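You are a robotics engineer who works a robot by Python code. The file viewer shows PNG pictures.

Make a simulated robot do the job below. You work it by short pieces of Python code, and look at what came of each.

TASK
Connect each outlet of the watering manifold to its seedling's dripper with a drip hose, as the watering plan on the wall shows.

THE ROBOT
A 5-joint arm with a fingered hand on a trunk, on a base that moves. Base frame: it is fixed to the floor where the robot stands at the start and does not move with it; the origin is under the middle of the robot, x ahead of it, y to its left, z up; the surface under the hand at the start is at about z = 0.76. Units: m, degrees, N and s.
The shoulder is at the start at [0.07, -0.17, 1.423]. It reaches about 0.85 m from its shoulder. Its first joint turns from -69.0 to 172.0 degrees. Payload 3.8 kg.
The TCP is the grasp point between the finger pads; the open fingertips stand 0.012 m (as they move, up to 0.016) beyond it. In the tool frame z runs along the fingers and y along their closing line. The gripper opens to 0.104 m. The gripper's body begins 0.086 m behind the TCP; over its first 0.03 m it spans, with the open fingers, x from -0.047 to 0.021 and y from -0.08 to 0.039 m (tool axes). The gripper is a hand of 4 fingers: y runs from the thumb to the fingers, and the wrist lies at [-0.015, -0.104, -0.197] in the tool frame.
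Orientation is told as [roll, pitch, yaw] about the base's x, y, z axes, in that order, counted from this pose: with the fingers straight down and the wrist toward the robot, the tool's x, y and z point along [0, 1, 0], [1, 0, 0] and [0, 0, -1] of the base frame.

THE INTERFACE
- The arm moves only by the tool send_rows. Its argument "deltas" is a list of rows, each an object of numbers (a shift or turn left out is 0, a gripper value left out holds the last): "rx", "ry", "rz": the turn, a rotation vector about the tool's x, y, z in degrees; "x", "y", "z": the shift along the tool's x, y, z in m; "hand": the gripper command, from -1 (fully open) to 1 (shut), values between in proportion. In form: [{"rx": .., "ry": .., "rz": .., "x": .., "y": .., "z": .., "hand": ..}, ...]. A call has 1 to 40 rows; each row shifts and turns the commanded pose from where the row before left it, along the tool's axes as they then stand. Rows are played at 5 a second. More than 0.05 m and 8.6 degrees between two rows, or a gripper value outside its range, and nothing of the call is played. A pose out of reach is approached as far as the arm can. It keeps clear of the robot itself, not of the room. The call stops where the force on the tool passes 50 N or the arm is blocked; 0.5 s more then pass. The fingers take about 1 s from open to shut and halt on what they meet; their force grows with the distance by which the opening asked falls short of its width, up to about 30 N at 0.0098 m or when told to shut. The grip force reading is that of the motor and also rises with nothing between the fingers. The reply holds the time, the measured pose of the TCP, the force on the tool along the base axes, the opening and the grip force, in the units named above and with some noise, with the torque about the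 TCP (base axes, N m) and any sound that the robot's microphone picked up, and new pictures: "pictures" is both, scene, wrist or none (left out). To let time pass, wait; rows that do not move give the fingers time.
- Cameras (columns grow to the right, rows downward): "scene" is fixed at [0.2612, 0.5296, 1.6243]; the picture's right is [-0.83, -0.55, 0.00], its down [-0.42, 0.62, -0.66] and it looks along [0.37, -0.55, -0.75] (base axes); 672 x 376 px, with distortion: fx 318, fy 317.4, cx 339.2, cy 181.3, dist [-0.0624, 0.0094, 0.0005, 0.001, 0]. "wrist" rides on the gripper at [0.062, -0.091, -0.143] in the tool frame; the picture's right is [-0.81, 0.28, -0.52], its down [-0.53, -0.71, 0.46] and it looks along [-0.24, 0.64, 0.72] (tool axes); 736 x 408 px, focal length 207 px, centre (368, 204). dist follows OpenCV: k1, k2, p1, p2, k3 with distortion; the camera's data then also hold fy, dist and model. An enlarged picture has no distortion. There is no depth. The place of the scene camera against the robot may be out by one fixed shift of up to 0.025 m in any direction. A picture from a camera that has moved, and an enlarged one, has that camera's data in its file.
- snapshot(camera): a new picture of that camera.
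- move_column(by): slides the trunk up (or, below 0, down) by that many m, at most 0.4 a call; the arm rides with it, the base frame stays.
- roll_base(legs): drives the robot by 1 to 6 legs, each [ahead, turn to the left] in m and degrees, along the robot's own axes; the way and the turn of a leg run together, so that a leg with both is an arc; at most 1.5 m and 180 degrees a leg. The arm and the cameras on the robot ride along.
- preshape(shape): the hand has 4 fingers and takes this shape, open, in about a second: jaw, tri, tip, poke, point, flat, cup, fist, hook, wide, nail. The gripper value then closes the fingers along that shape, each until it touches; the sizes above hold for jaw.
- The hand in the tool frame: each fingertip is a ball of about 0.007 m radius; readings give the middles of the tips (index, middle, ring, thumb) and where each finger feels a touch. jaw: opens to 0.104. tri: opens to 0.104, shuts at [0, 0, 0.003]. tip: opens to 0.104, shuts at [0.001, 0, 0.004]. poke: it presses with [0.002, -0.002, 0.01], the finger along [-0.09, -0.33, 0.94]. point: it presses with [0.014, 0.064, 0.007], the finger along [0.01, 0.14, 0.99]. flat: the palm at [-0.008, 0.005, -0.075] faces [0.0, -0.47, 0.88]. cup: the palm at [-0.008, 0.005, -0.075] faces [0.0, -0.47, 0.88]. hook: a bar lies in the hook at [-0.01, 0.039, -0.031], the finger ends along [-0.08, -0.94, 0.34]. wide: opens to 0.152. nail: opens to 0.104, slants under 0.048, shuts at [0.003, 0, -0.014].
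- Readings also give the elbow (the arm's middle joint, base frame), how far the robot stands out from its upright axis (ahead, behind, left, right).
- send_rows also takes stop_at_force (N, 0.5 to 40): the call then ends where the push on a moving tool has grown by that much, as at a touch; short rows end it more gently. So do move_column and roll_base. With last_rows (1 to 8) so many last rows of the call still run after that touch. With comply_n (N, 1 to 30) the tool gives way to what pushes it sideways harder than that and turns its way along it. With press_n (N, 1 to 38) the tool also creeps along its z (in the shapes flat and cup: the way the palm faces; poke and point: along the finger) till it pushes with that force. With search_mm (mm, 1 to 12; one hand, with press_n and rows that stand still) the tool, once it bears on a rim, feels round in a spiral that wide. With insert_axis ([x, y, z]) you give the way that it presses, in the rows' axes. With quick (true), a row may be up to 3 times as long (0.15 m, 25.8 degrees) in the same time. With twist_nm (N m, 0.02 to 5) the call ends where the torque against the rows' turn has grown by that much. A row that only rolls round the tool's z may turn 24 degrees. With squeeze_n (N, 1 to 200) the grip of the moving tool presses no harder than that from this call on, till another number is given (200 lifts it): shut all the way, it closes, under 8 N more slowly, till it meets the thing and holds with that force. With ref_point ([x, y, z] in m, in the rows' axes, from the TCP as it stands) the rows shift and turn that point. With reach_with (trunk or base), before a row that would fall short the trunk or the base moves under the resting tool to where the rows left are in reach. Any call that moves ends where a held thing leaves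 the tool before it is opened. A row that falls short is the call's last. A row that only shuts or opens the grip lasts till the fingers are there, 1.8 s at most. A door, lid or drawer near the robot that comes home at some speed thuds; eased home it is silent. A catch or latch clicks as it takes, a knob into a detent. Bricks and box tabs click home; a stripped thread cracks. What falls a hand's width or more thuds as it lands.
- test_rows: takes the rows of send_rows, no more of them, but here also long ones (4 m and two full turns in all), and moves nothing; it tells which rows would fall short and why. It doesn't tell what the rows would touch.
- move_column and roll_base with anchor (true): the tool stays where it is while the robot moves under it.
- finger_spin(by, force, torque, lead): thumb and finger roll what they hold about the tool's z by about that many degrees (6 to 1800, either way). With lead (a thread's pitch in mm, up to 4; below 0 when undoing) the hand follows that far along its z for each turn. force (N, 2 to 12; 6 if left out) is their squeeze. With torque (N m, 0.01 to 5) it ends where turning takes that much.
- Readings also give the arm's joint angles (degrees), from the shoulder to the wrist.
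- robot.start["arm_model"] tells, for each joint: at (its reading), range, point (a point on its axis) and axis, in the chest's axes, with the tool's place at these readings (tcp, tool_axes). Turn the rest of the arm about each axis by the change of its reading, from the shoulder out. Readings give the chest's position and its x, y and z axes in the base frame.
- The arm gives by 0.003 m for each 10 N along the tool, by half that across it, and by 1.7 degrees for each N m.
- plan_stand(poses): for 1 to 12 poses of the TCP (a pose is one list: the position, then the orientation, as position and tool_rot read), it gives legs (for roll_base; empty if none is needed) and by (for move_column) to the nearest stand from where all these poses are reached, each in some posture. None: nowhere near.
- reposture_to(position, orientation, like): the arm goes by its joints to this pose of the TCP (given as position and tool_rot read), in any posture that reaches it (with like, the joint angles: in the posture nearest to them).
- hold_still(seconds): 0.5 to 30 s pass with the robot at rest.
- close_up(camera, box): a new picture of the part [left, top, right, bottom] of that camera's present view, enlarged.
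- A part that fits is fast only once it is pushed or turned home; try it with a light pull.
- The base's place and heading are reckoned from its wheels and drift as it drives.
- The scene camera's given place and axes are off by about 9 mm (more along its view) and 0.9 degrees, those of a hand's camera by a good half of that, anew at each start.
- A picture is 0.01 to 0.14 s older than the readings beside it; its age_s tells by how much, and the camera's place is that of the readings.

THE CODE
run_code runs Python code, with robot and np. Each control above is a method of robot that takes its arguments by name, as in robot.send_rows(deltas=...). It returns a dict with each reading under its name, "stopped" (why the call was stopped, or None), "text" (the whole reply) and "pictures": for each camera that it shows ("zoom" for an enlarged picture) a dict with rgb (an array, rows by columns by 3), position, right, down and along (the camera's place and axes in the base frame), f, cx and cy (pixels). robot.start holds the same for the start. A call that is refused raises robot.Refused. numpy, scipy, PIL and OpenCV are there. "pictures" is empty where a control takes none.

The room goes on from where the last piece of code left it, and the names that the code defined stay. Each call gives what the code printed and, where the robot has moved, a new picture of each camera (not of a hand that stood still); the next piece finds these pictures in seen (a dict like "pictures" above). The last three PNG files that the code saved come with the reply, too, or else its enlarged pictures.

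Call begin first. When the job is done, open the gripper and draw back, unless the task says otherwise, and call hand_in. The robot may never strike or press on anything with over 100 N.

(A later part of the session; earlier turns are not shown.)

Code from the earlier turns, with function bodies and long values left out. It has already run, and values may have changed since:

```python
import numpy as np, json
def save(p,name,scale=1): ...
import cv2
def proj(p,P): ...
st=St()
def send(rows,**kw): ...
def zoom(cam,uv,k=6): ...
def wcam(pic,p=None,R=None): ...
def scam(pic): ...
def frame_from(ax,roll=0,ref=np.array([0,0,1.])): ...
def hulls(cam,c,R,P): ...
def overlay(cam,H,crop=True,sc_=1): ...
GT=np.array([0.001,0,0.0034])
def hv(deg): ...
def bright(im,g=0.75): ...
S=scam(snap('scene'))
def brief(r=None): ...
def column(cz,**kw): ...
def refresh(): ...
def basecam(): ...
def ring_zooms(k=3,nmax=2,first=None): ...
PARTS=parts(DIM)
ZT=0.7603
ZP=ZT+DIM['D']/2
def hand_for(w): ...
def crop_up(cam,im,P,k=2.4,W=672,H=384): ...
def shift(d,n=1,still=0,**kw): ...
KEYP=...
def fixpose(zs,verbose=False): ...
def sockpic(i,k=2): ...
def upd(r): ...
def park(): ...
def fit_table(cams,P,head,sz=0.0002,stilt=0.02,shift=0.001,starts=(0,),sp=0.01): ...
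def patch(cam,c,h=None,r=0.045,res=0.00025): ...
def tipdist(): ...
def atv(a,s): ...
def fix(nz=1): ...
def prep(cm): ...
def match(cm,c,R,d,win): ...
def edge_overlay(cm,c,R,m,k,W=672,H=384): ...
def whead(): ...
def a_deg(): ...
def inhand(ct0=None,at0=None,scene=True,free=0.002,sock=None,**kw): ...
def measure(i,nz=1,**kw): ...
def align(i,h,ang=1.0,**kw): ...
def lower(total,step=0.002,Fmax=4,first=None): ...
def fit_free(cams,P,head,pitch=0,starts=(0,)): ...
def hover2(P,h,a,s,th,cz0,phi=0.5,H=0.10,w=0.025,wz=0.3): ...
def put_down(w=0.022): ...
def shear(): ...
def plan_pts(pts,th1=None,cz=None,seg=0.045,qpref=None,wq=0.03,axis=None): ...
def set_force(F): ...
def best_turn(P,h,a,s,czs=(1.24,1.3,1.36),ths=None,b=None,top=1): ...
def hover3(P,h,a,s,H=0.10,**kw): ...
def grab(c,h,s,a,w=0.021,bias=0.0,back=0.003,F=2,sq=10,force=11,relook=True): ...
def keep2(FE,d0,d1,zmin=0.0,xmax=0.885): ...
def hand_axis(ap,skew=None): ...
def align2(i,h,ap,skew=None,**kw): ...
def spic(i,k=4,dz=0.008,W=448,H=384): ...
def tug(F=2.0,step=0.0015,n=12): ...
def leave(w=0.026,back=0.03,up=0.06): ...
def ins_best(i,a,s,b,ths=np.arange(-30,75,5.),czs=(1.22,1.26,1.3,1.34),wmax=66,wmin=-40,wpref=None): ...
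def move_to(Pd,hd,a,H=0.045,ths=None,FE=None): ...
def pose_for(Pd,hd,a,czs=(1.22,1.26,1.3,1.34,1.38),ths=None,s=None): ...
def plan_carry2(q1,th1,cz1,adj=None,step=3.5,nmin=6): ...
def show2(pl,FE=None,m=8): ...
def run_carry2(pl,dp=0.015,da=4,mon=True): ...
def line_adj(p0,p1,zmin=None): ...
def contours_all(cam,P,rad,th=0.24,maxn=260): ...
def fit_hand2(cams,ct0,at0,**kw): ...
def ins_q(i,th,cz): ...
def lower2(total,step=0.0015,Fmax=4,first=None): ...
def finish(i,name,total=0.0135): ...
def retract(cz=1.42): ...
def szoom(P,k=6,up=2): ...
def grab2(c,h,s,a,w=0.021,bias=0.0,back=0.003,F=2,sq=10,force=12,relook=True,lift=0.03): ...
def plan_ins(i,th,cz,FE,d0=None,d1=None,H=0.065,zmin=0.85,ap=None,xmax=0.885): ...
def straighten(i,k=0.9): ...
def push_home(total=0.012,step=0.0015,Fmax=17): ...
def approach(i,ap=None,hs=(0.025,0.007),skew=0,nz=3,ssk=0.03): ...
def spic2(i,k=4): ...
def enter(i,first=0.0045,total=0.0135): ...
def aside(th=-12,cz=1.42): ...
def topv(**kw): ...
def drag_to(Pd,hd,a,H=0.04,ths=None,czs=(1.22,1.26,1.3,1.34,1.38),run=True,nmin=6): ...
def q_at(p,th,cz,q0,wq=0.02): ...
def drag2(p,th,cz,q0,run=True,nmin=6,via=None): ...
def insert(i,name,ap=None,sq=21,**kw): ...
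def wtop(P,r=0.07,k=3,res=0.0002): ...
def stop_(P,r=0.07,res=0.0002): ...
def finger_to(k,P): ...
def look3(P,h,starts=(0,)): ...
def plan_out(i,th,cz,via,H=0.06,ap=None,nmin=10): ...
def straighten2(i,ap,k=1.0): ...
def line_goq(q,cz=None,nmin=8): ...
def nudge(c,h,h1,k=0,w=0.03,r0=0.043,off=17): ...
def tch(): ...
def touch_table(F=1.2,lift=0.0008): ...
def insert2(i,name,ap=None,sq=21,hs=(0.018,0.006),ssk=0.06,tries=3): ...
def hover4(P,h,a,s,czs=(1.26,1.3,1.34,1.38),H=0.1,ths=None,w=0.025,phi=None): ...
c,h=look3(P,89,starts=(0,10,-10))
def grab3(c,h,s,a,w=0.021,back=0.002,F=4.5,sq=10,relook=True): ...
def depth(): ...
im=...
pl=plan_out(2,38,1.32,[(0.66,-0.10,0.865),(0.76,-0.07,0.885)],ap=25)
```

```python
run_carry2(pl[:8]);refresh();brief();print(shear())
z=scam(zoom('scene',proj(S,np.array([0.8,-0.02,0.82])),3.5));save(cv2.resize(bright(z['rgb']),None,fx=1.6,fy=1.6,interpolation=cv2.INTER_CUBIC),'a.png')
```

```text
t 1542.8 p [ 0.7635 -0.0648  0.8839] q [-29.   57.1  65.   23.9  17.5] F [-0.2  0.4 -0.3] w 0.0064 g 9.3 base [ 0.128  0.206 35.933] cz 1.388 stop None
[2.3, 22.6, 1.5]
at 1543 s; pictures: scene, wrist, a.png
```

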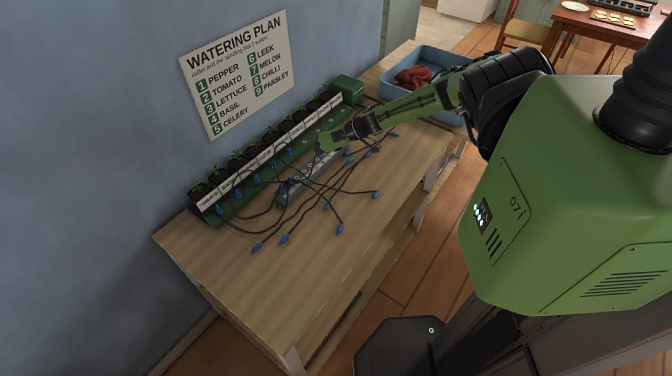

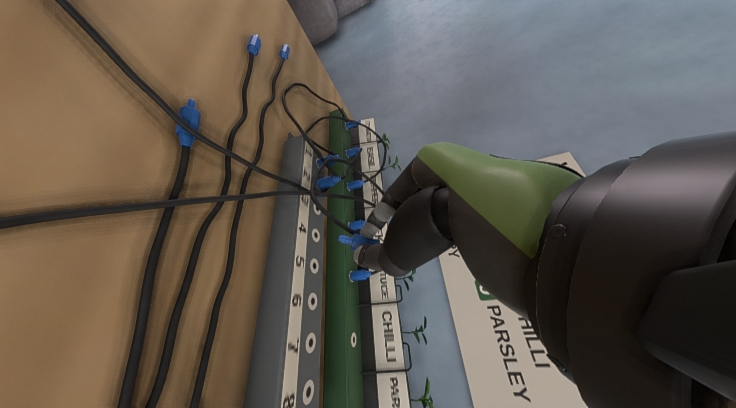

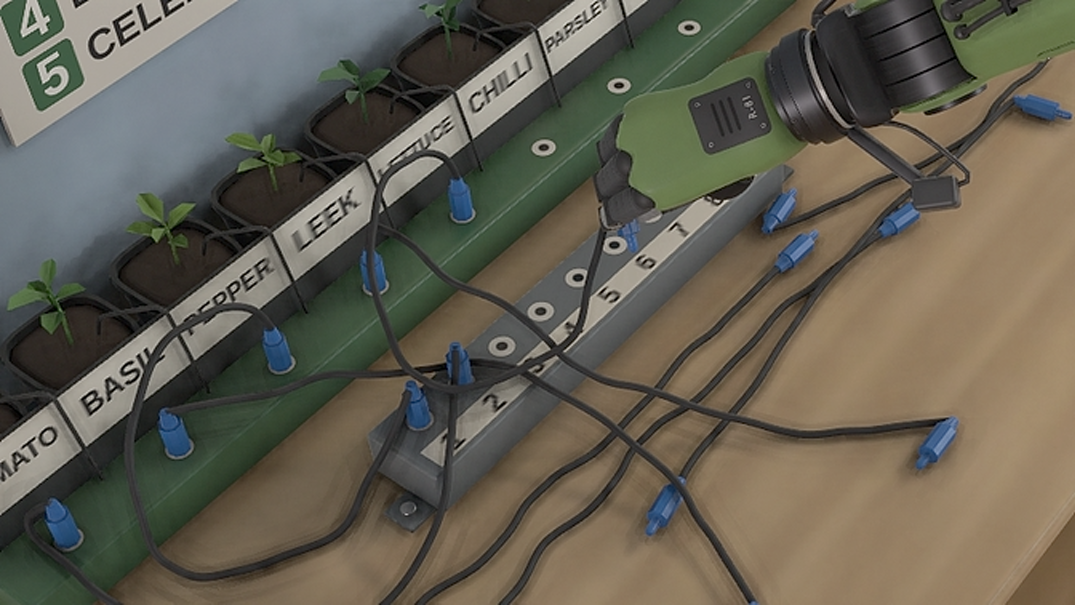

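```python
pl=plan_out(2,38,1.32,[(0.79,-0.03,0.882)],ap=25,nmin=4,H=0.055)
run_carry2(pl);refresh();brief();print(shear());column(st.cp[2]-0.02)
im=measure(2,nz=3,ssk=0.08);save(im,'a.png');save(np.hstack([spic2(2,2.5),sockpic(2,1)]),'b.png')
```

```text
[-19.  48.  62.  26. -26.] -3
path [[0.76, -0.07, 0.88], [0.78, -0.05, 0.88], [0.79, -0.03, 0.88], [0.8, -0.01, 0.88], [0.81, 0.01, 0.88]] low 0.872 maxx 0.819 
[[-29.0, 57.0, 65.0, 24.0, 18.0], [-21.0, 51.0, 63.0, 25.0, -15.0]]
t 1551.8 p [0.8092 0.0083 0.8779] q [-18.8  48.2  62.5  25.8 -25.3] F [0.  0.1 0.1] w 0.0064 g 9.5 base [ 0.127  0.206 38.007] cz 1.375 stop None
[2.3, 22.6, 1.5]
fix [2, 3, 4, 5] [-0.7  0.1  0.2] [-0.02  0.    0.1 ] res 0.22
inhand ct [ 0.4 -2.   5.7] a 20.9 skew -5.9 sh [0.5 0.4 0. ] inl 0.44 out 0.02 [336, 73] dist 22.6 g 8.8
tip-sock mm [-2.3 -2.3 35. ] tilt [-4.6 -5.6] F [ 0.1 -0.1  0.4] w -3
at 1553 s; pictures: scene, wrist, a.png, b.png
```

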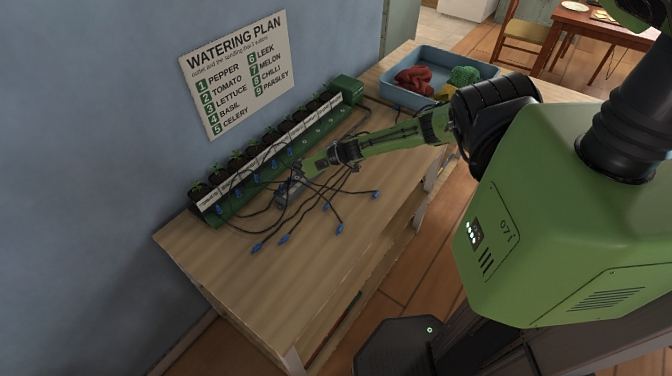

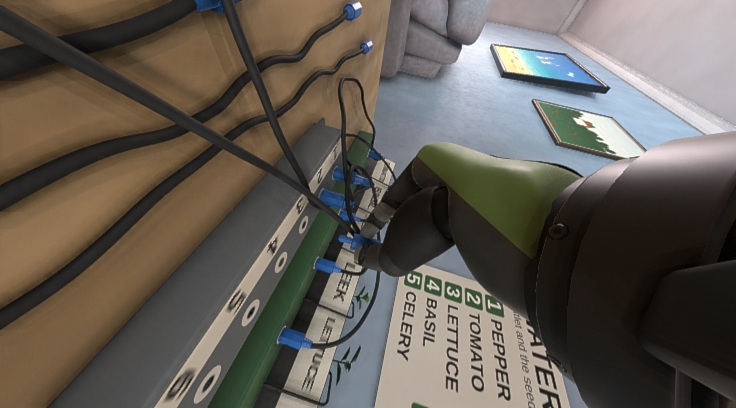

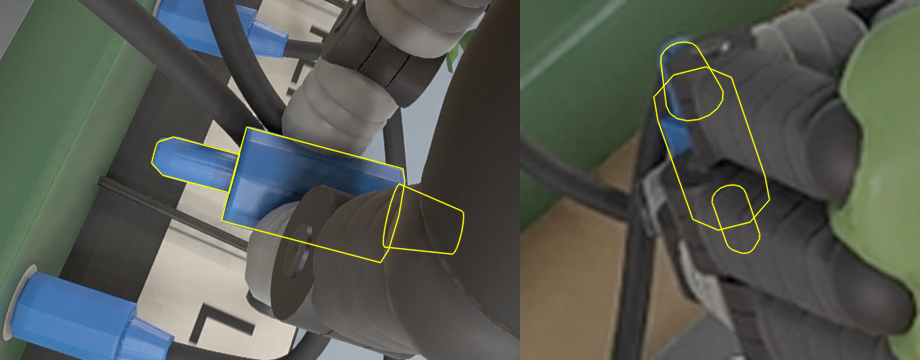

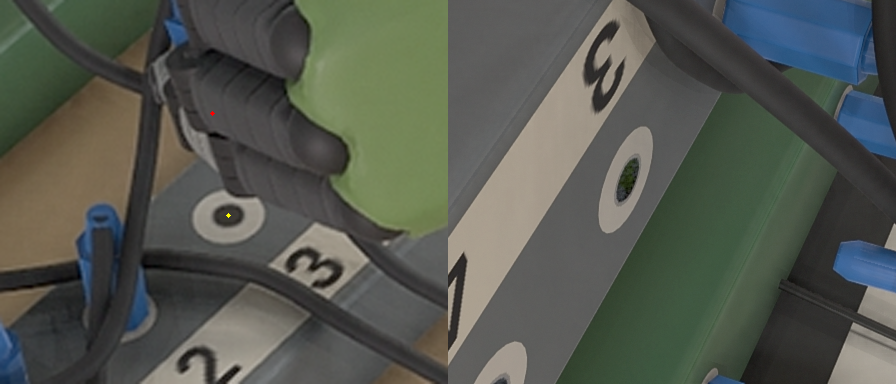

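```python
im=approach(2,ap=24,hs=(0.018,0.006),skew=-0.05,ssk=0.08);save(im,'a.png');save(np.hstack([spic2(2,2.5),sockpic(2,1)]),'b.png')
K=st.p+KEYP@st.R.T;print(K.round(3))
```

```text
fix [2, 3, 4] [-0.8  0.3  0.2] [-0.08  0.    0.05] res 0.18
inhand ct [ 0.6 -2.5  4.6] a 18.2 skew -7.7 sh [ 0.7  0.8 -0. ] inl 0.39 out 0.00 [309, 71] dist 21.5 g 9.9
tip-sock mm [-2.5 -1.  18.2] tilt [-6. -5.] F [-0.5 -0.5  0.8] w -1
fix [3, 4] [-1.1  0.3  0.5] [-0.03  0.    0.  ] res 0.09
inhand ct [ 0.3 -2.7  5.1] a 17.3 skew -6.7 sh [ 0.2  0.8 -0.1] inl 0.38 out 0.02 [297, 72] dist 21.5 g 9.4
tip-sock mm [0.2 0.9 5.6] tilt [-6.5 -3.3] F [-0.2 -0.9  1.3] w -2
[2.3, 21.5, 1.1]
[[ 0.823  0.012  0.823]
 [ 0.652 -0.07   0.824]
 [ 0.791  0.041  0.878]
 [ 0.738 -0.018  0.91 ]
 [ 0.759  0.059  0.855]
 [ 0.632 -0.088  0.915]]
at 1558 s; pictures: scene, wrist, a.png, b.png
```

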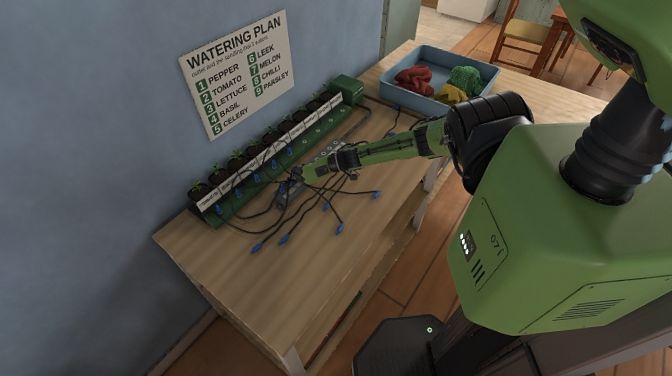

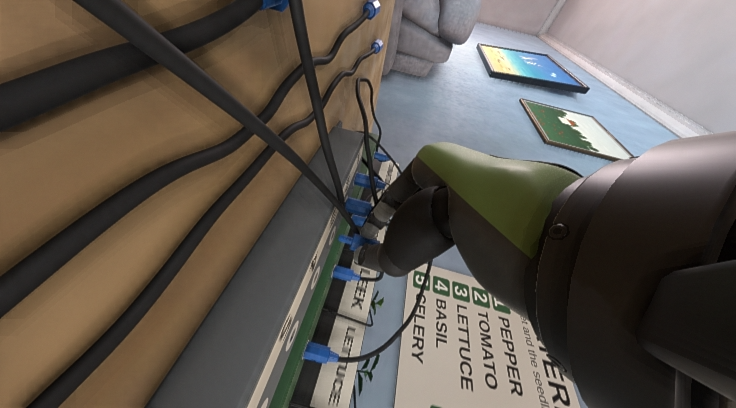

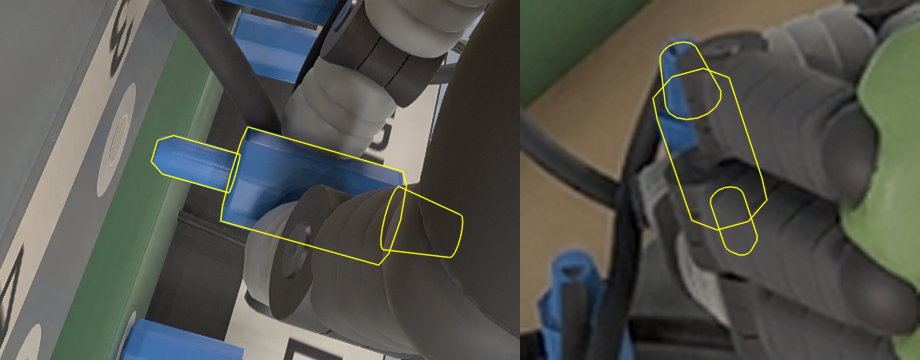

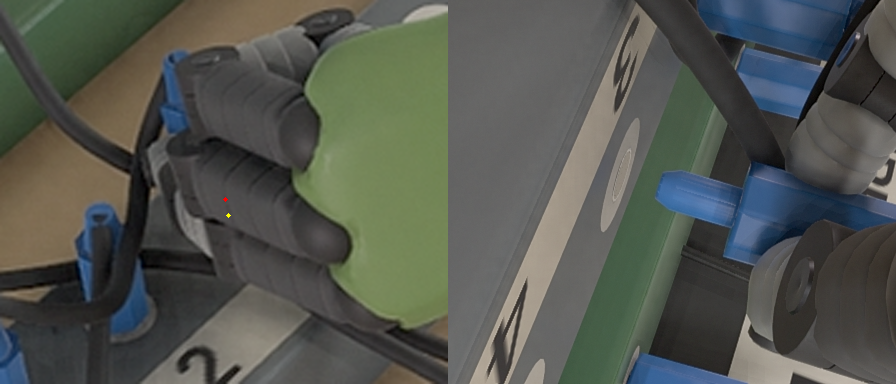

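```python
send([{'hand':1.0}],squeeze_n=15)
lower2(0.0115,0.0015,5,first=0.004)
im=measure(2,nz=3,ssk=0.08);print(shear(),tch(),np.round(depth(),1));save(im,'a.png');save(np.hstack([spic2(2,2.5),sockpic(2,1)]),'b.png')
```

```text
4.0:[0.1, -0.1, 0.5]/8.4 g 15.2
fix [3, 4] [-2.   0.7  0.2] [-0.04  0.    0.  ] res 0.16
inhand ct [-7.2 -3.3  2.2] a 38.2 skew -3.2 sh [-0.  -0.3  0.1] inl 0.00 out 1.00 [0, 81] dist 7.0 g 15.1
tip-sock mm [ 7.9 -0.4  9.9] tilt [14.4 -0.8] F [-0.1  0.1 -0.2] w -1
[6.4, 7.0, -0.3] [False, False, False, False] [-6.1  3.5]
at 1562 s; pictures: scene, wrist, a.png, b.png
```

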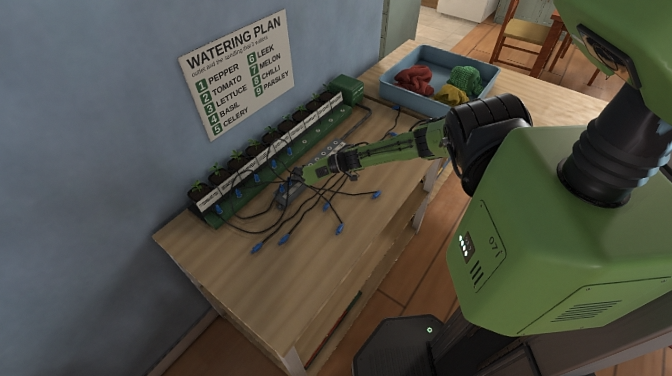

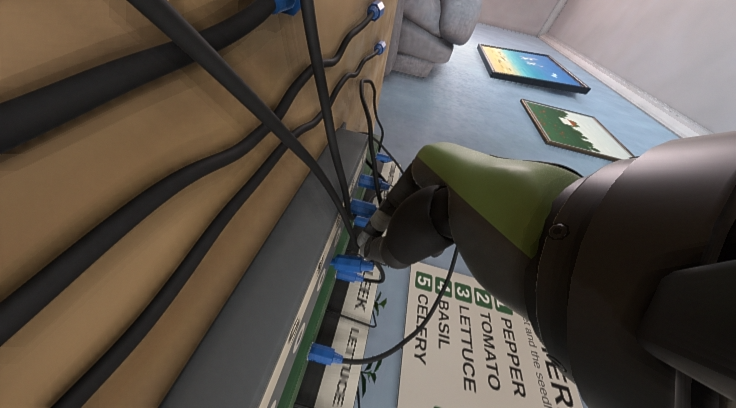

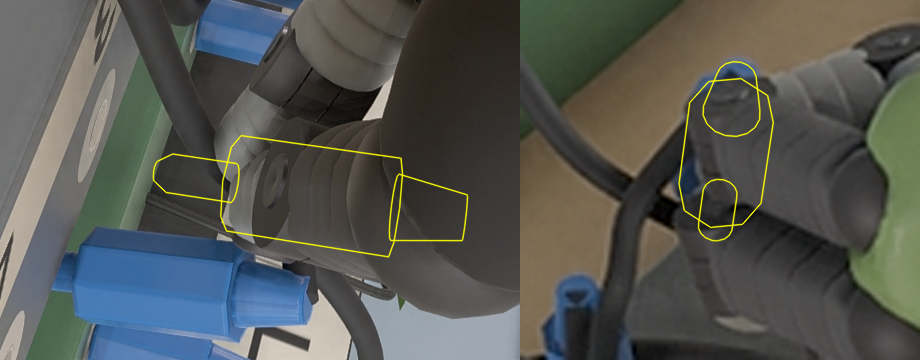

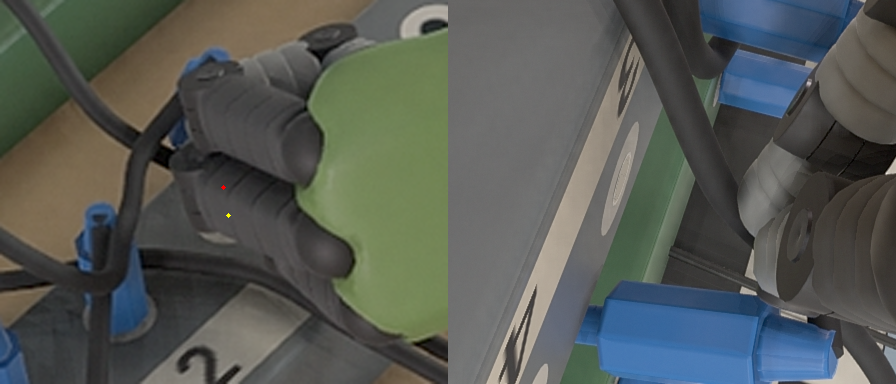

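```python
shift([-0.015,0,0.004],n=2);send([{'hand':hand_for(0.02)},{},{}]);column(st.cp[2]+0.09);refresh()
z=scam(zoom('scene',proj(S,np.array([0.84,-0.0,0.80])),5));save(cv2.resize(bright(z['rgb']),None,fx=1.6,fy=1.6,interpolation=cv2.INTER_CUBIC),'a.png')
z=wcam(zoom('wrist',proj(basecam(),np.array([0.84,-0.0,0.80])),3));save(bright(z['rgb']),'b.png')
```

```text
at 1569 s; pictures: scene, wrist, a.png, b.png
```

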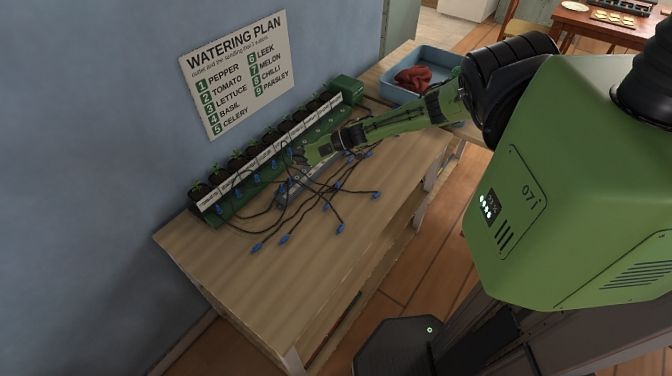

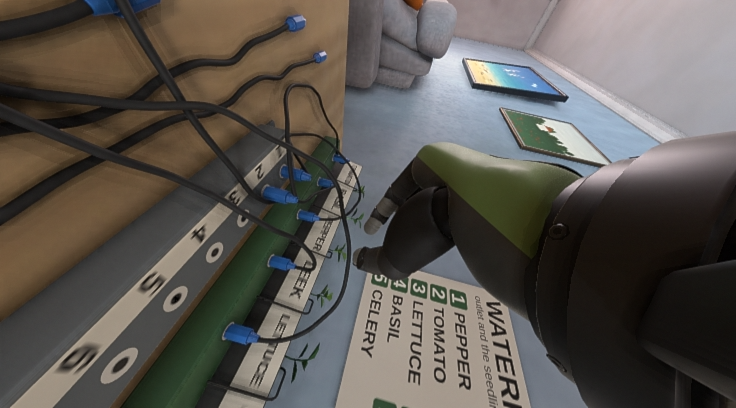

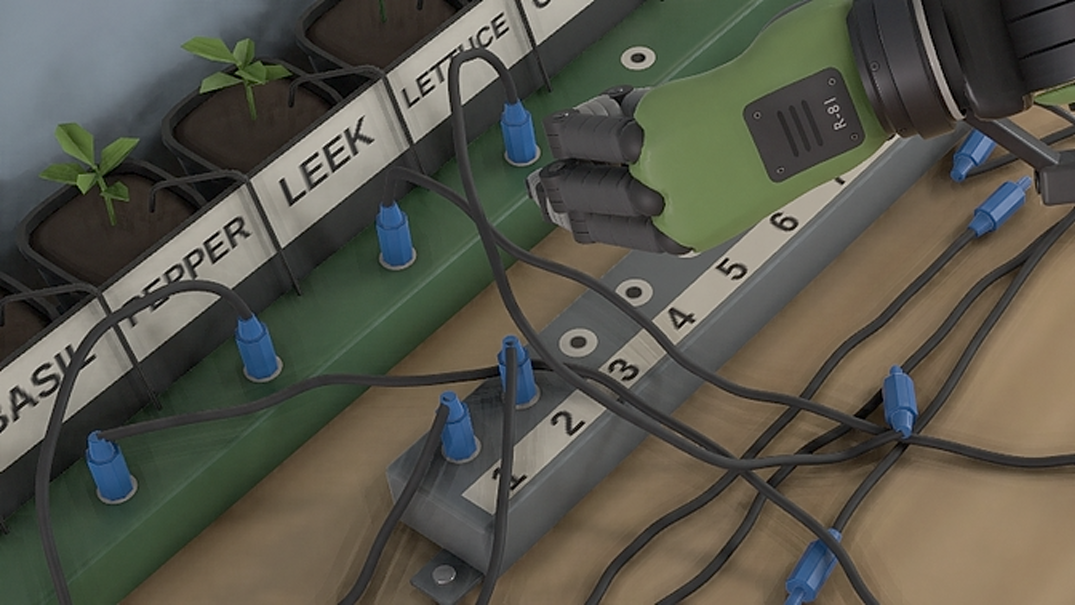

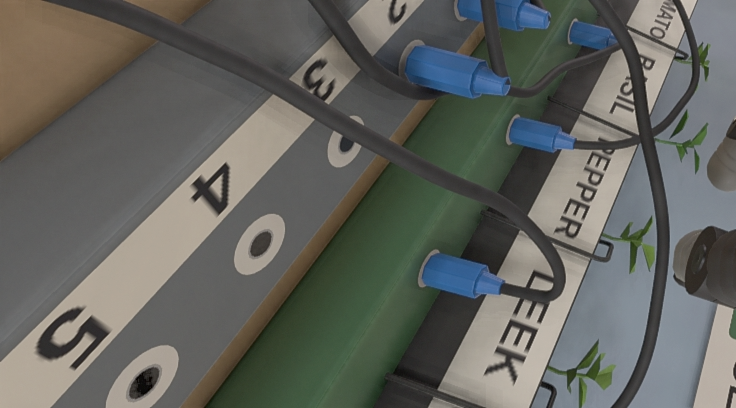

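```python
column(1.485)
P=np.array([0.685,-0.06]);hover4(P,-35,37,-1,czs=(1.3,1.34),H=0.14);brief()
Pc=np.array([0.67,-0.06]);b=stop_(Pc,r=0.08,res=0.00025);a=wtop(Pc,r=0.08,k=2.5,res=0.00025);save(np.hstack([a[:640,:640],b[:640,:640]]),'a.png')
```

```text
1.1 th31 cz1.34 [-28, 45, 82, -9, 2]
[-28.  45.  82.  -9.   1.] 1.339 {'pos': 0.0, 'phi': 0.5, 'skew': 0.2, 'a': 37.7, 'turn': 0.0}
t 1580.4 p [ 0.6832 -0.0593  0.9121] q [-28.4  44.5  82.6  -9.9   0.9] F [ 0.  -0.6  0.2] w 0.0251 g 0.0 base [ 0.129  0.205 30.909] cz 1.479 stop None
at 1580 s; pictures: scene, wrist, a.png
```

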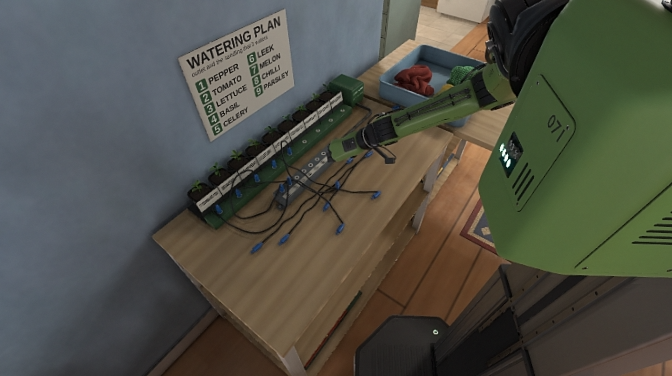

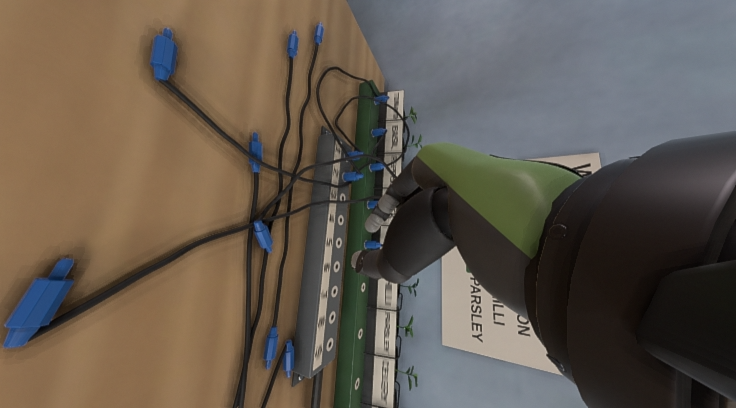

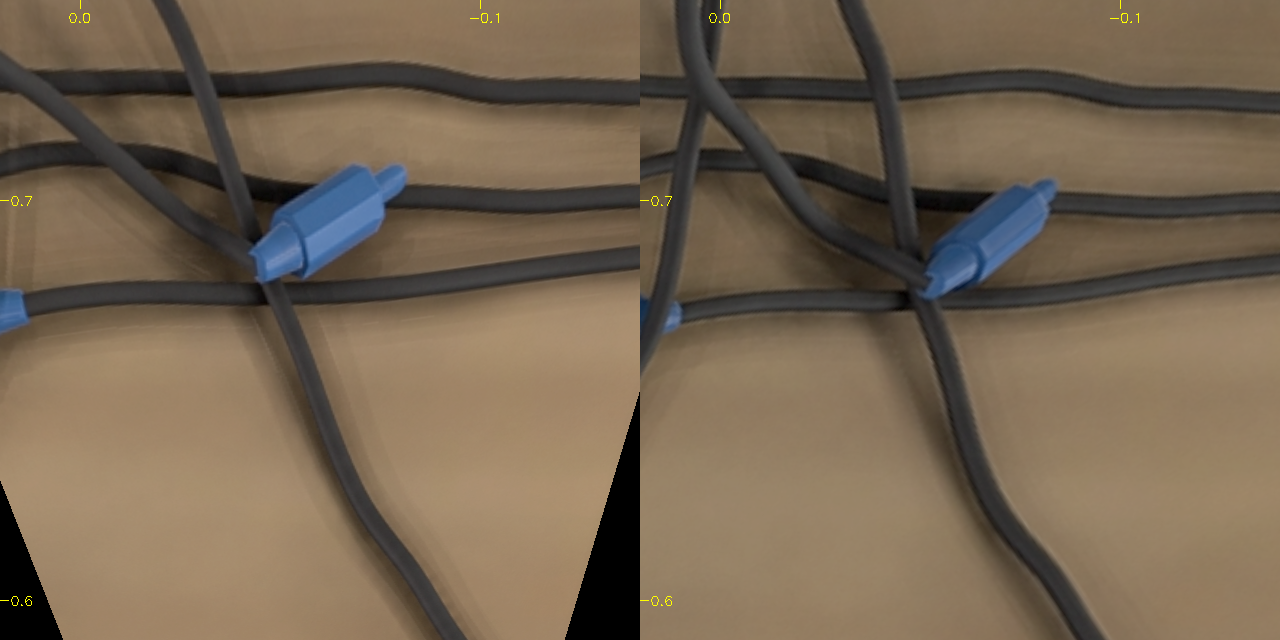

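```python
def look4(P,h,z0=ZP,sz=0.005,stilt=0.4,starts=(0,)):
    P=np.r_[P[:2],z0];fix(2);z=wcam(zoom('wrist',proj(basecam(),P),5));z2_=scam(zoom('scene',proj(S,P),6))
    st.sel=(P,frame_from(hv(h),0))
    try: c,h,R,inl=fit_table([z,z2_],P,h,sz=sz,stilt=stilt,starts=starts)
    finally: st.sel=None
    st.pitch=np.degrees(np.arcsin(R[2,2]));print('plug',c,'height %.1f head %.1f pitch %.1f inl %.2f'%((c[2]-ZT)*1e3,h,st.pitch,inl))
    st.pz=np.hstack([bright(crop_up(z,overlay(z,hulls(z,c,R,PARTS)),c,k=1,W=560,H=360)),bright(crop_up(z2_,overlay(z2_,hulls(z2_,c,R,PARTS)),c,k=3,W=420,H=360)),patch(z,c,h)])
    return c,h
hover4(np.array([0.69,-0.062]),-52,37,-1,czs=(1.3,1.34),H=0.1)
c,h=look4(np.array([0.69,-0.062]),-52,z0=0.772);save(st.pz,'a.png')
```

```text
0.5 th22 cz1.34 [-14, 33, 84, -26, -9]
[-13.  32.  84. -27.  -9.] 1.34 {'pos': 0.0, 'phi': 0.5, 'skew': -0.1, 'a': 36.8, 'turn': -0.0}
plug [ 0.6858 -0.061   0.7729] height 12.6 head -51.3 pitch -10.1 inl 0.79
at 1593 s; pictures: scene, wrist, a.png
```

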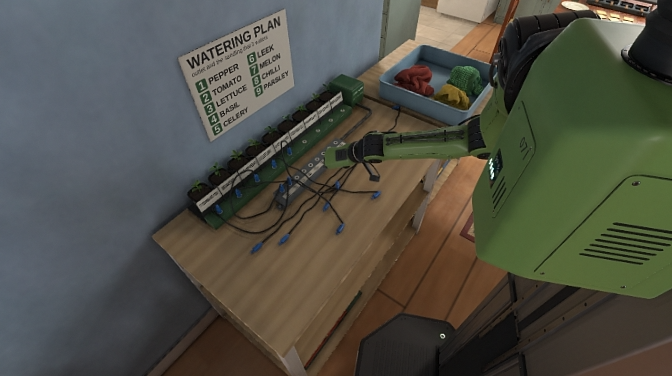

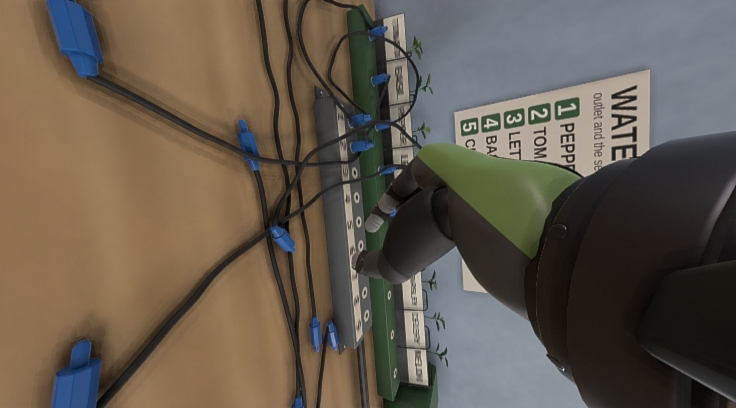

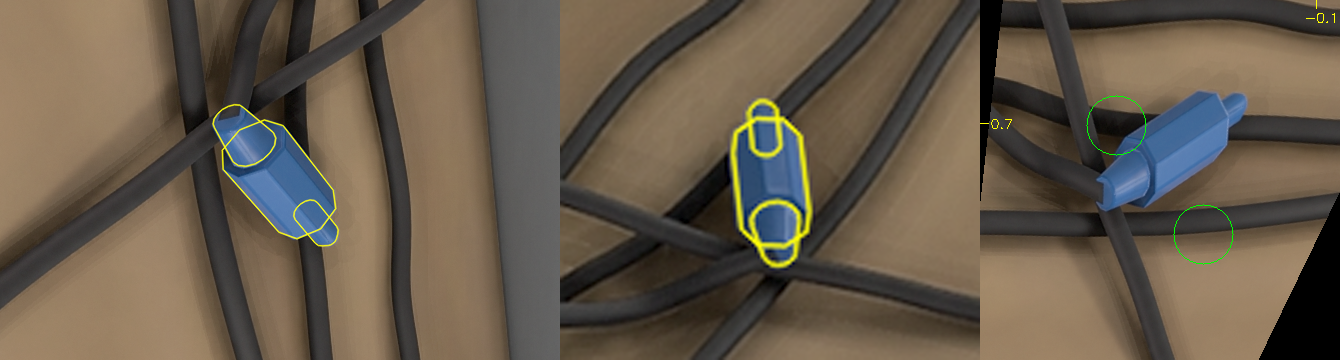

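```python
def grab_air(c,h,s,a_eff,w=0.021,back=0.003,sq=10,force=12,extra=0.0005,Fstop=1.5,lift=0.04):
    st.s=s;send([{'hand':hand_for(w)},{},{}])
    ax=hv(h)*np.cos(np.radians(st.pitch))+np.array([0,0,np.sin(np.radians(st.pitch))])
    T=c-back*ax+(-st.tips[[0,3],1].mean()-0.0005)*st.R[:,1]*[1,1,0]
    g=st.p+st.R@GT;shift(np.r_[(T-g)[:2],0]);column(st.cp[2]-(g[2]-T[2]-0.014));refresh()
    g=st.p+st.R@GT+st.dfix
    if np.linalg.norm((T-g)[:2])>0.001: shift(np.r_[(T-g)[:2],0])
    r=column(st.cp[2]-(g[2]-T[2]-extra),stop_at_force=Fstop);refresh();g=st.p+st.R@GT+st.dfix
    print('down',((g-T)*1e3).round(1),st.F.round(1),tch())
    r=send([{'hand':1.0},{},{}],squeeze_n=sq);print('closed',r['gripper_force'],shear(),st.F.round(1))
    upd(robot.move_column(by=0.014));set_force(force);column(st.cp[2]+lift);refresh()
    ct0,at0=np.array([0,0,0.004])+atv(a_eff,s)*back,atv(a_eff,s)
    try: im=inhand(ct0,at0,scene=False,ssk=0.06)
    except Exception as e: print(e);im=np.zeros((8,8,3),np.uint8);st.fit={'inl':0}
    if st.fit['inl']<0.25 or abs(a_deg()-a_eff)>20: print('fit doubtful -> nominal');st.ct,st.at=ct0,at0
    return im
def fix_d():
    refresh();p0=st.p.copy();fixpose(ring_zooms(k=2.5,nmax=2));st.dfix=st.p-p0;print('dfix',(st.dfix*1e3).round(1))
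hover4(c,h,28,-1,czs=(1.34,1.38),H=0.1)
c,h=look4(c,h,z0=c[2]);fix_d()
im=grab_air(c,h,-1,38);save(im,'a.png');brief()
```

```text
0.9 th34 cz1.38 [-24, 41, 75, -16, 16]
[-24.  41.  75. -16.  15.] 1.38 {'pos': 0.0, 'phi': 0.5, 'skew': 0.2, 'a': 28.6, 'turn': 0.0}
plug [ 0.6855 -0.0609  0.7737] height 13.4 head -51.1 pitch -10.5 inl 0.79
dfix [-0.1 -0.  -0.1]
down [1.7 0.8 1.4] [-0.1 -0.1  0.2] [False, False, False, False]
closed 7.1 [2.6, 23.4, 1.1] [ 0.1 -0.1  0.5]
force 12.1 shear [1.1, 22.0, 1.4]
inhand ct [-1.1 -0.6  8.7] a 35.8 skew 1.6 sh [0. 0. 0.] inl 0.42 out 0.00 [368] dist 22.0 g 11.9
t 1617.7 p [ 0.6839 -0.0573  0.8316] q [-23.9  40.5  75.1 -16.6  14.8] F [-0.4  0.1 -0.2] w 0.0069 g 11.9 base [ 0.127  0.205 34.08 ] cz 1.441 stop None
at 1618 s; pictures: scene, wrist, a.png
```

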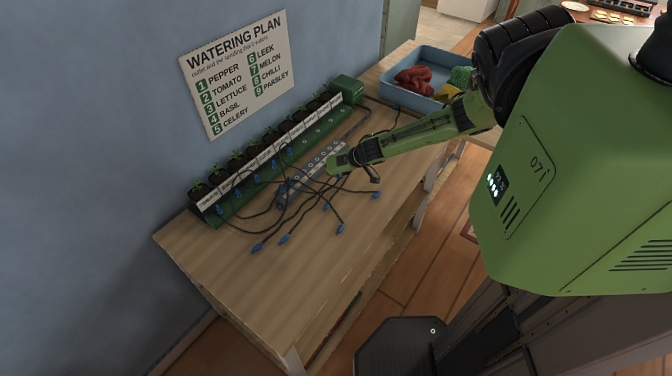

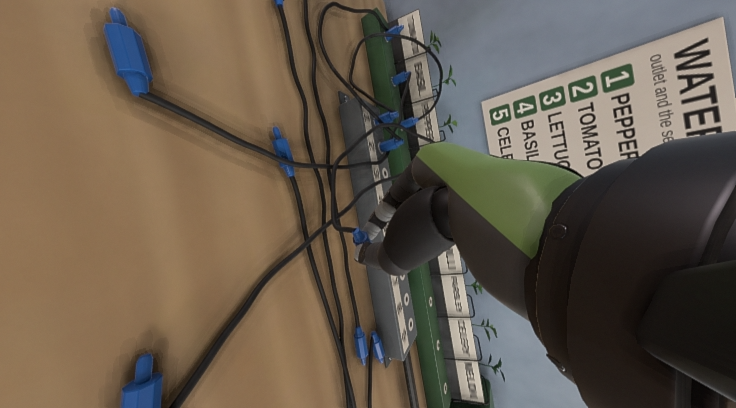

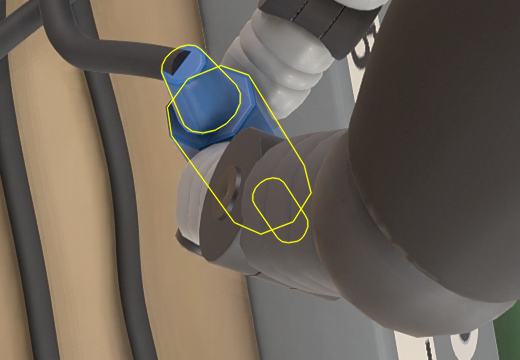

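```python
print(np.round(depth(),1))
pl=drag_to([0.615,-0.165],-52,36,H=0.04,ths=np.arange(10,40,2.),czs=(1.3,1.34,1.38))
put_down();column(min(1.485,st.cp[2]+0.1));refresh()
c,h=look3(np.array([0.615,-0.165]),-52,starts=(0,15,-15));save(st.pz,'a.png')
```

```text
[4.6 2.9]
[(0.89, np.float64(20.0), 1.38, -51, array([-23.,  39.,  73.,  -6.,  -2.]))]
path [[0.68, -0.06, 0.83], [0.67, -0.08, 0.83], [0.66, -0.09, 0.83], [0.65, -0.11, 0.82], [0.64, -0.13, 0.82], [0.63, -0.15, 0.82], [0.61, -0.16, 0.81]] low 0.803 maxx 0.714 
t 1631.7 p [ 0.6139 -0.1662  0.8135] q [-23.4  38.7  72.9  -5.7  -1.4] F [ 0.3 -0.3 -0.4] w 0.0069 g 11.9 base [ 0.129  0.205 19.889] cz 1.422 stop None
[1.1, 22.0, 1.4]
put h 9.5
plug [ 0.6195 -0.1694  0.7666] head -46.7 pitch -7.9 inl 0.75
at 1640 s; pictures: scene, wrist, a.png
```

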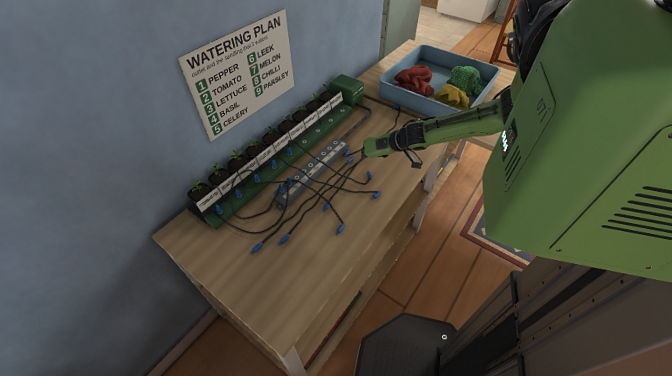

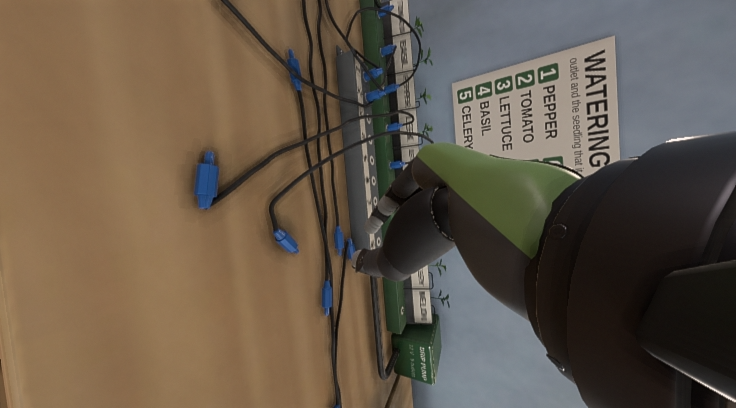

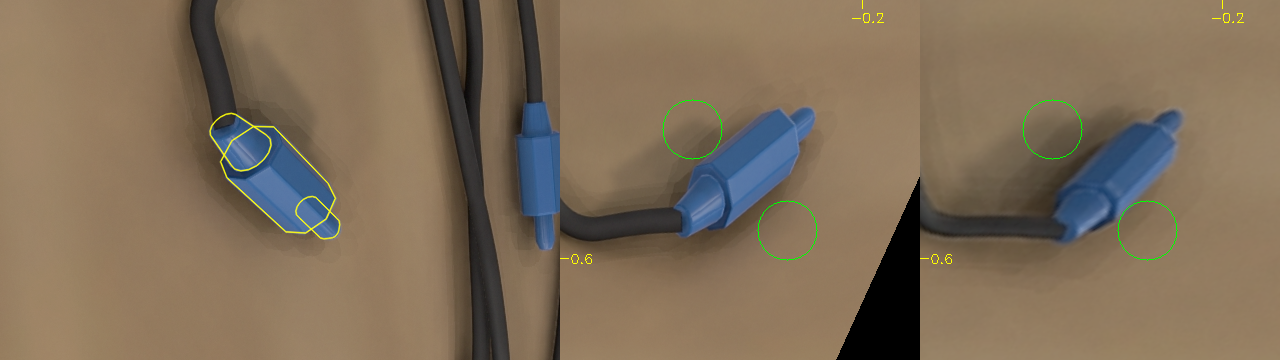

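```python
hover4(c,h,32,-1,czs=(1.34,1.38));c,h=look3(c,h)
im=grab2(c,h,-1,38,back=0.003,lift=0.04);save(im,'b.png');brief();print(np.round(depth(),1))
print(ins_best(2,36,-1,st.base,ths=np.arange(-30,40,3.),wpref=35))
```

```text
1.8 th25 cz1.38 [-29, 43, 71, -2, 9]
[-29.  44.  71.  -1.   7.] 1.378 {'pos': 0.0, 'phi': 0.5, 'skew': 0.3, 'a': 33.1, 'turn': 0.0}
plug [ 0.621  -0.1701  0.7671] head -46.7 pitch -7.9 inl 0.74
relook [ 1.3  0.2 -0.2] -0.6 inl 0.81
down [-0.5  1.   7.7] [-0.6  1.1  3.8] [True, False, False, False]
closed 9.7 [1.5, 23.6, 2.0] [0.7 0.8 4.2]
force 12.4 shear [-0.5, 22.6, 1.0]
inhand ct [ 1.1 -0.2  3.9] a 42.1 skew 3.0 sh [0. 0. 0.] inl 0.40 out 0.02 [444] dist 23.4 g 12.1
t 1659.6 p [ 0.6187 -0.1666  0.8245] q [-29.2  43.5  71.4  -1.7   7. ] F [-0.3 -0.2 -0.3] w 0.009 g 12.1 base [ 0.129  0.205 25.107] cz 1.431 stop None
[0.4 0.8]
(0.05, np.float64(0.0), 1.26, 38, array([ 18.,   6.,  74., -30.,  73.]))
at 1660 s; pictures: scene, wrist, b.png
```

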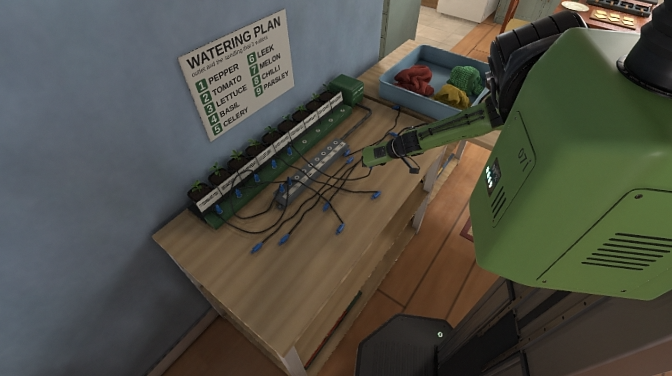

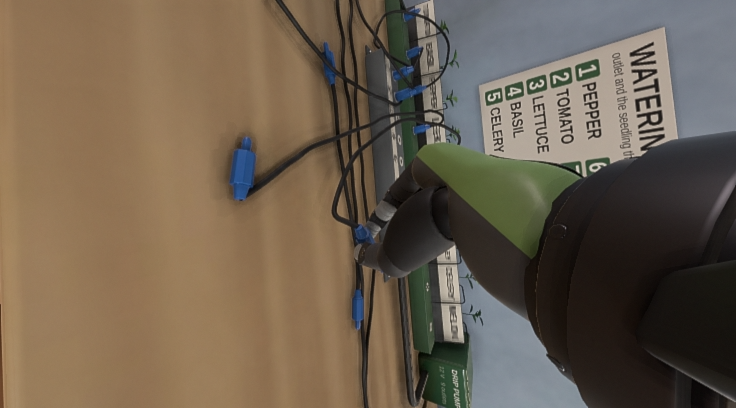

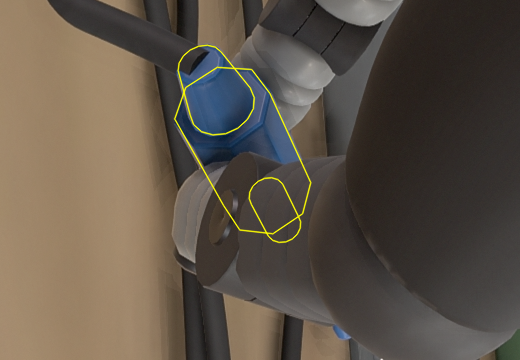

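```python
pl=plan_out(2,0,1.26,[(0.69,-0.15,0.875),(0.77,-0.08,0.89)],ap=38,H=0.065)
run_carry2(pl);refresh();brief();print(shear());column(st.cp[2]-0.03)
im=measure(2,nz=3,ssk=0.08);save(im,'a.png');save(np.hstack([spic2(2,1.5),sockpic(2,1)]),'b.png')
```

```text
[ 18.   6.  74. -32.  72.] 38
path [[0.62, -0.17, 0.82], [0.64, -0.16, 0.84], [0.67, -0.16, 0.86], [0.69, -0.15, 0.87], [0.71, -0.13, 0.88], [0.73, -0.11, 0.88], [0.75, -0.09, 0.89], [0.77, -0.07, 0.89], [0.79, -0.05, 0.89], [0.8, -0.02, 0.89], [0.81, 0.0, 0.89]] low 0.815 maxx 0.818 
[[-29.0, 44.0, 71.0, -2.0, 7.0], [-17.0, 44.0, 83.0, -18.0, 38.0], [3.0, 29.0, 83.0, -32.0, 51.0], [15.0, 12.0, 77.0, -34.0, 66.0]]
t 1694.4 p [0.8076 0.0049 0.8886] q [ 18.1   6.5  74.3 -32.1  71.7] F [-0.2 -0.1 -0.5] w 0.0047 g 11.8 base [ 0.128  0.205 -0.151] cz 1.328 stop None
[0.6, 21.1, 2.6]
fix [15, 16, 17] [-1.1  1.9 -0.3] [-0.01  0.02  0.02] res 0.14
inhand ct [ 0.1 -1.   4.3] a 38.7 skew 0.8 sh [-0.3  0.4 -0.2] inl 0.36 out 0.00 [385, 80] dist 21.1 g 12.0
tip-sock mm [-4.4  0.5 36. ] tilt [ 1.  -0.3] F [-0.1  0.1 -0.2] w 38
at 1696 s; pictures: scene, wrist, a.png, b.png
```

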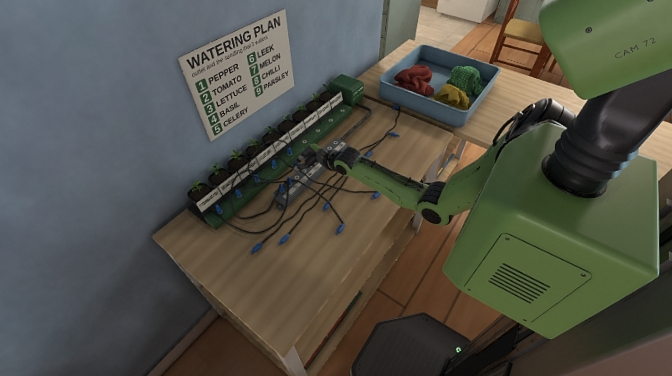

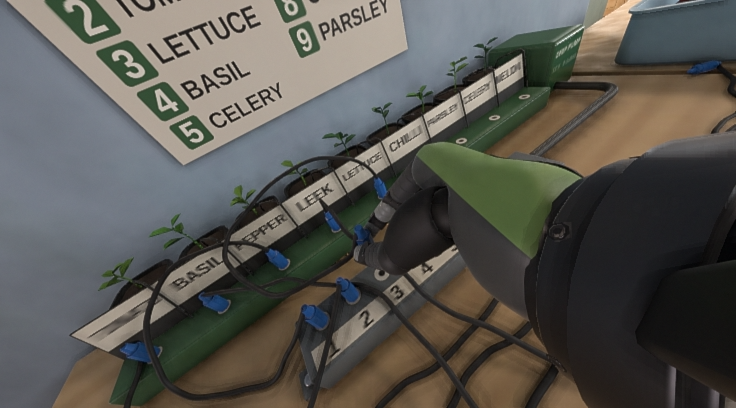

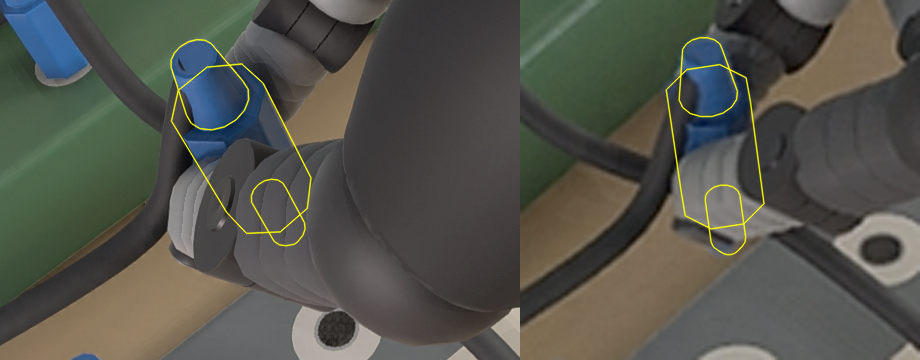

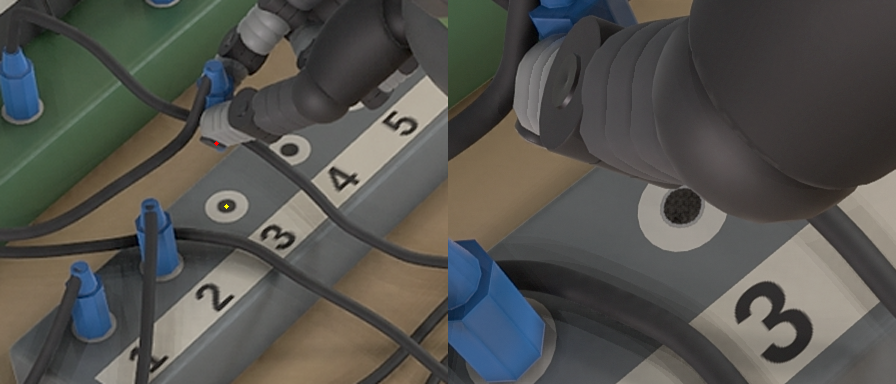

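```python
insert2(2,'G',ap=37,sq=19)
```

```text
fix [8, 15, 16, 17] [-1.3  1.  -0.6] [-0.03 -0.08 -0.04] res 0.32
inhand ct [ 0.2 -1.1  4.2] a 38.7 skew 0.9 sh [-0.7  0.1 -0.2] inl 0.32 out 0.01 [387, 82] dist 21.1 g 12.0
tip-sock mm [ 0.4  0.1 18.1] tilt [1.8 0.9] F [-0.1  0.5 -0.2] w 38
fix [8, 15, 16, 17] [-1.2  1.6 -1. ] [ 0.02 -0.01  0.02] res 0.22
inhand ct [ 1.3 -1.   3.9] a 42.0 skew 3.5 sh [-0.2  0.7 -0.2] inl 0.39 out 0.00 [376, 85] dist 21.1 g 12.1
tip-sock mm [ 2.6 -0.1  7.4] tilt [5.6 0.6] F [ 0.2 -0.2 -0.1] w 38
[0.6, 21.1, 2.6]
fix [7, 8, 14, 15, 16, 17] [ 0.  -0.2 -0.6] [-0.02 -0.04  0.08] res 0.85
inhand ct [ 1.5 -1.   4. ] a 42.7 skew 3.8 sh [-0.2  0.5 -0.2] inl 0.39 out 0.00 [394, 82] dist 21.1 g 12.6
tip-sock mm [ 0.9 -0.8  4.1] tilt [5.6 1.8] F [-0.1  0.1  0.2] w 38
[0.6, 21.1, 2.6]
2.1:[-0.2, 0.0, 0.2]/22.8 3.6:[0.1, -0.2, 0.5]/23.5 5.1:[-0.3, 0.6, 1.1]/23.5 6.6:[-0.2, -0.1, 2.2]/23.9 8.1:[0.3, 1.6, 1.6]/19.2 9.6:[-0.9, 1.5, 3.7]/19.2 g 19.2
fix [7, 8, 14, 15, 16, 17] [-0.6  1.  -1.1] [-0.09 -0.06  0.06] res 0.20
inhand ct [ 0.7 -1.3  3. ] a 41.3 skew 1.9 sh [ 0.2  0.9 -0.2] inl 0.42 out 0.00 [429, 89] dist 19.2 g 19.3
tip-sock mm [-1.   0.6 -3.4] tilt [3.5 2.6] F [-1.   1.5  3.4] w 38
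[3.5, 19.2, 1.1] [True, False, False, True]
straighten [1.6 0.6 0. ]
[-2.3  1.6  2.7] [3.5, 19.2, 1.1]
   1718.7 heard: snap
1.5:[-2.6, 1.4, 4.4]/19.2 3.0:[-2.4, 1.1, 5.1]/19.2 4.5:[-2.1, 1.8, 6.2]/19.2 6.0:[-1.9, 0.9, 7.4]/19.4 7.5:[-1.7, 0.9, 8.7]/19.4 9.0:[-2.4, 1.0, 9.7]/19.4 10.5:[-2.6, 0.7, 10.8]/20.0 12.0:[-2.1, 0.9, 9.4]/20.0 [0.2, 20.0, 1.0] [True, False, False, True]
tug [4.9, 4.1, 2.7, 1.0, -0.9, -0.8, -2.7] 
F [-0.4  0.1 -0.5]
RESULT True
at 1731 s; pictures: scene, wrist, a.png, b.png
```

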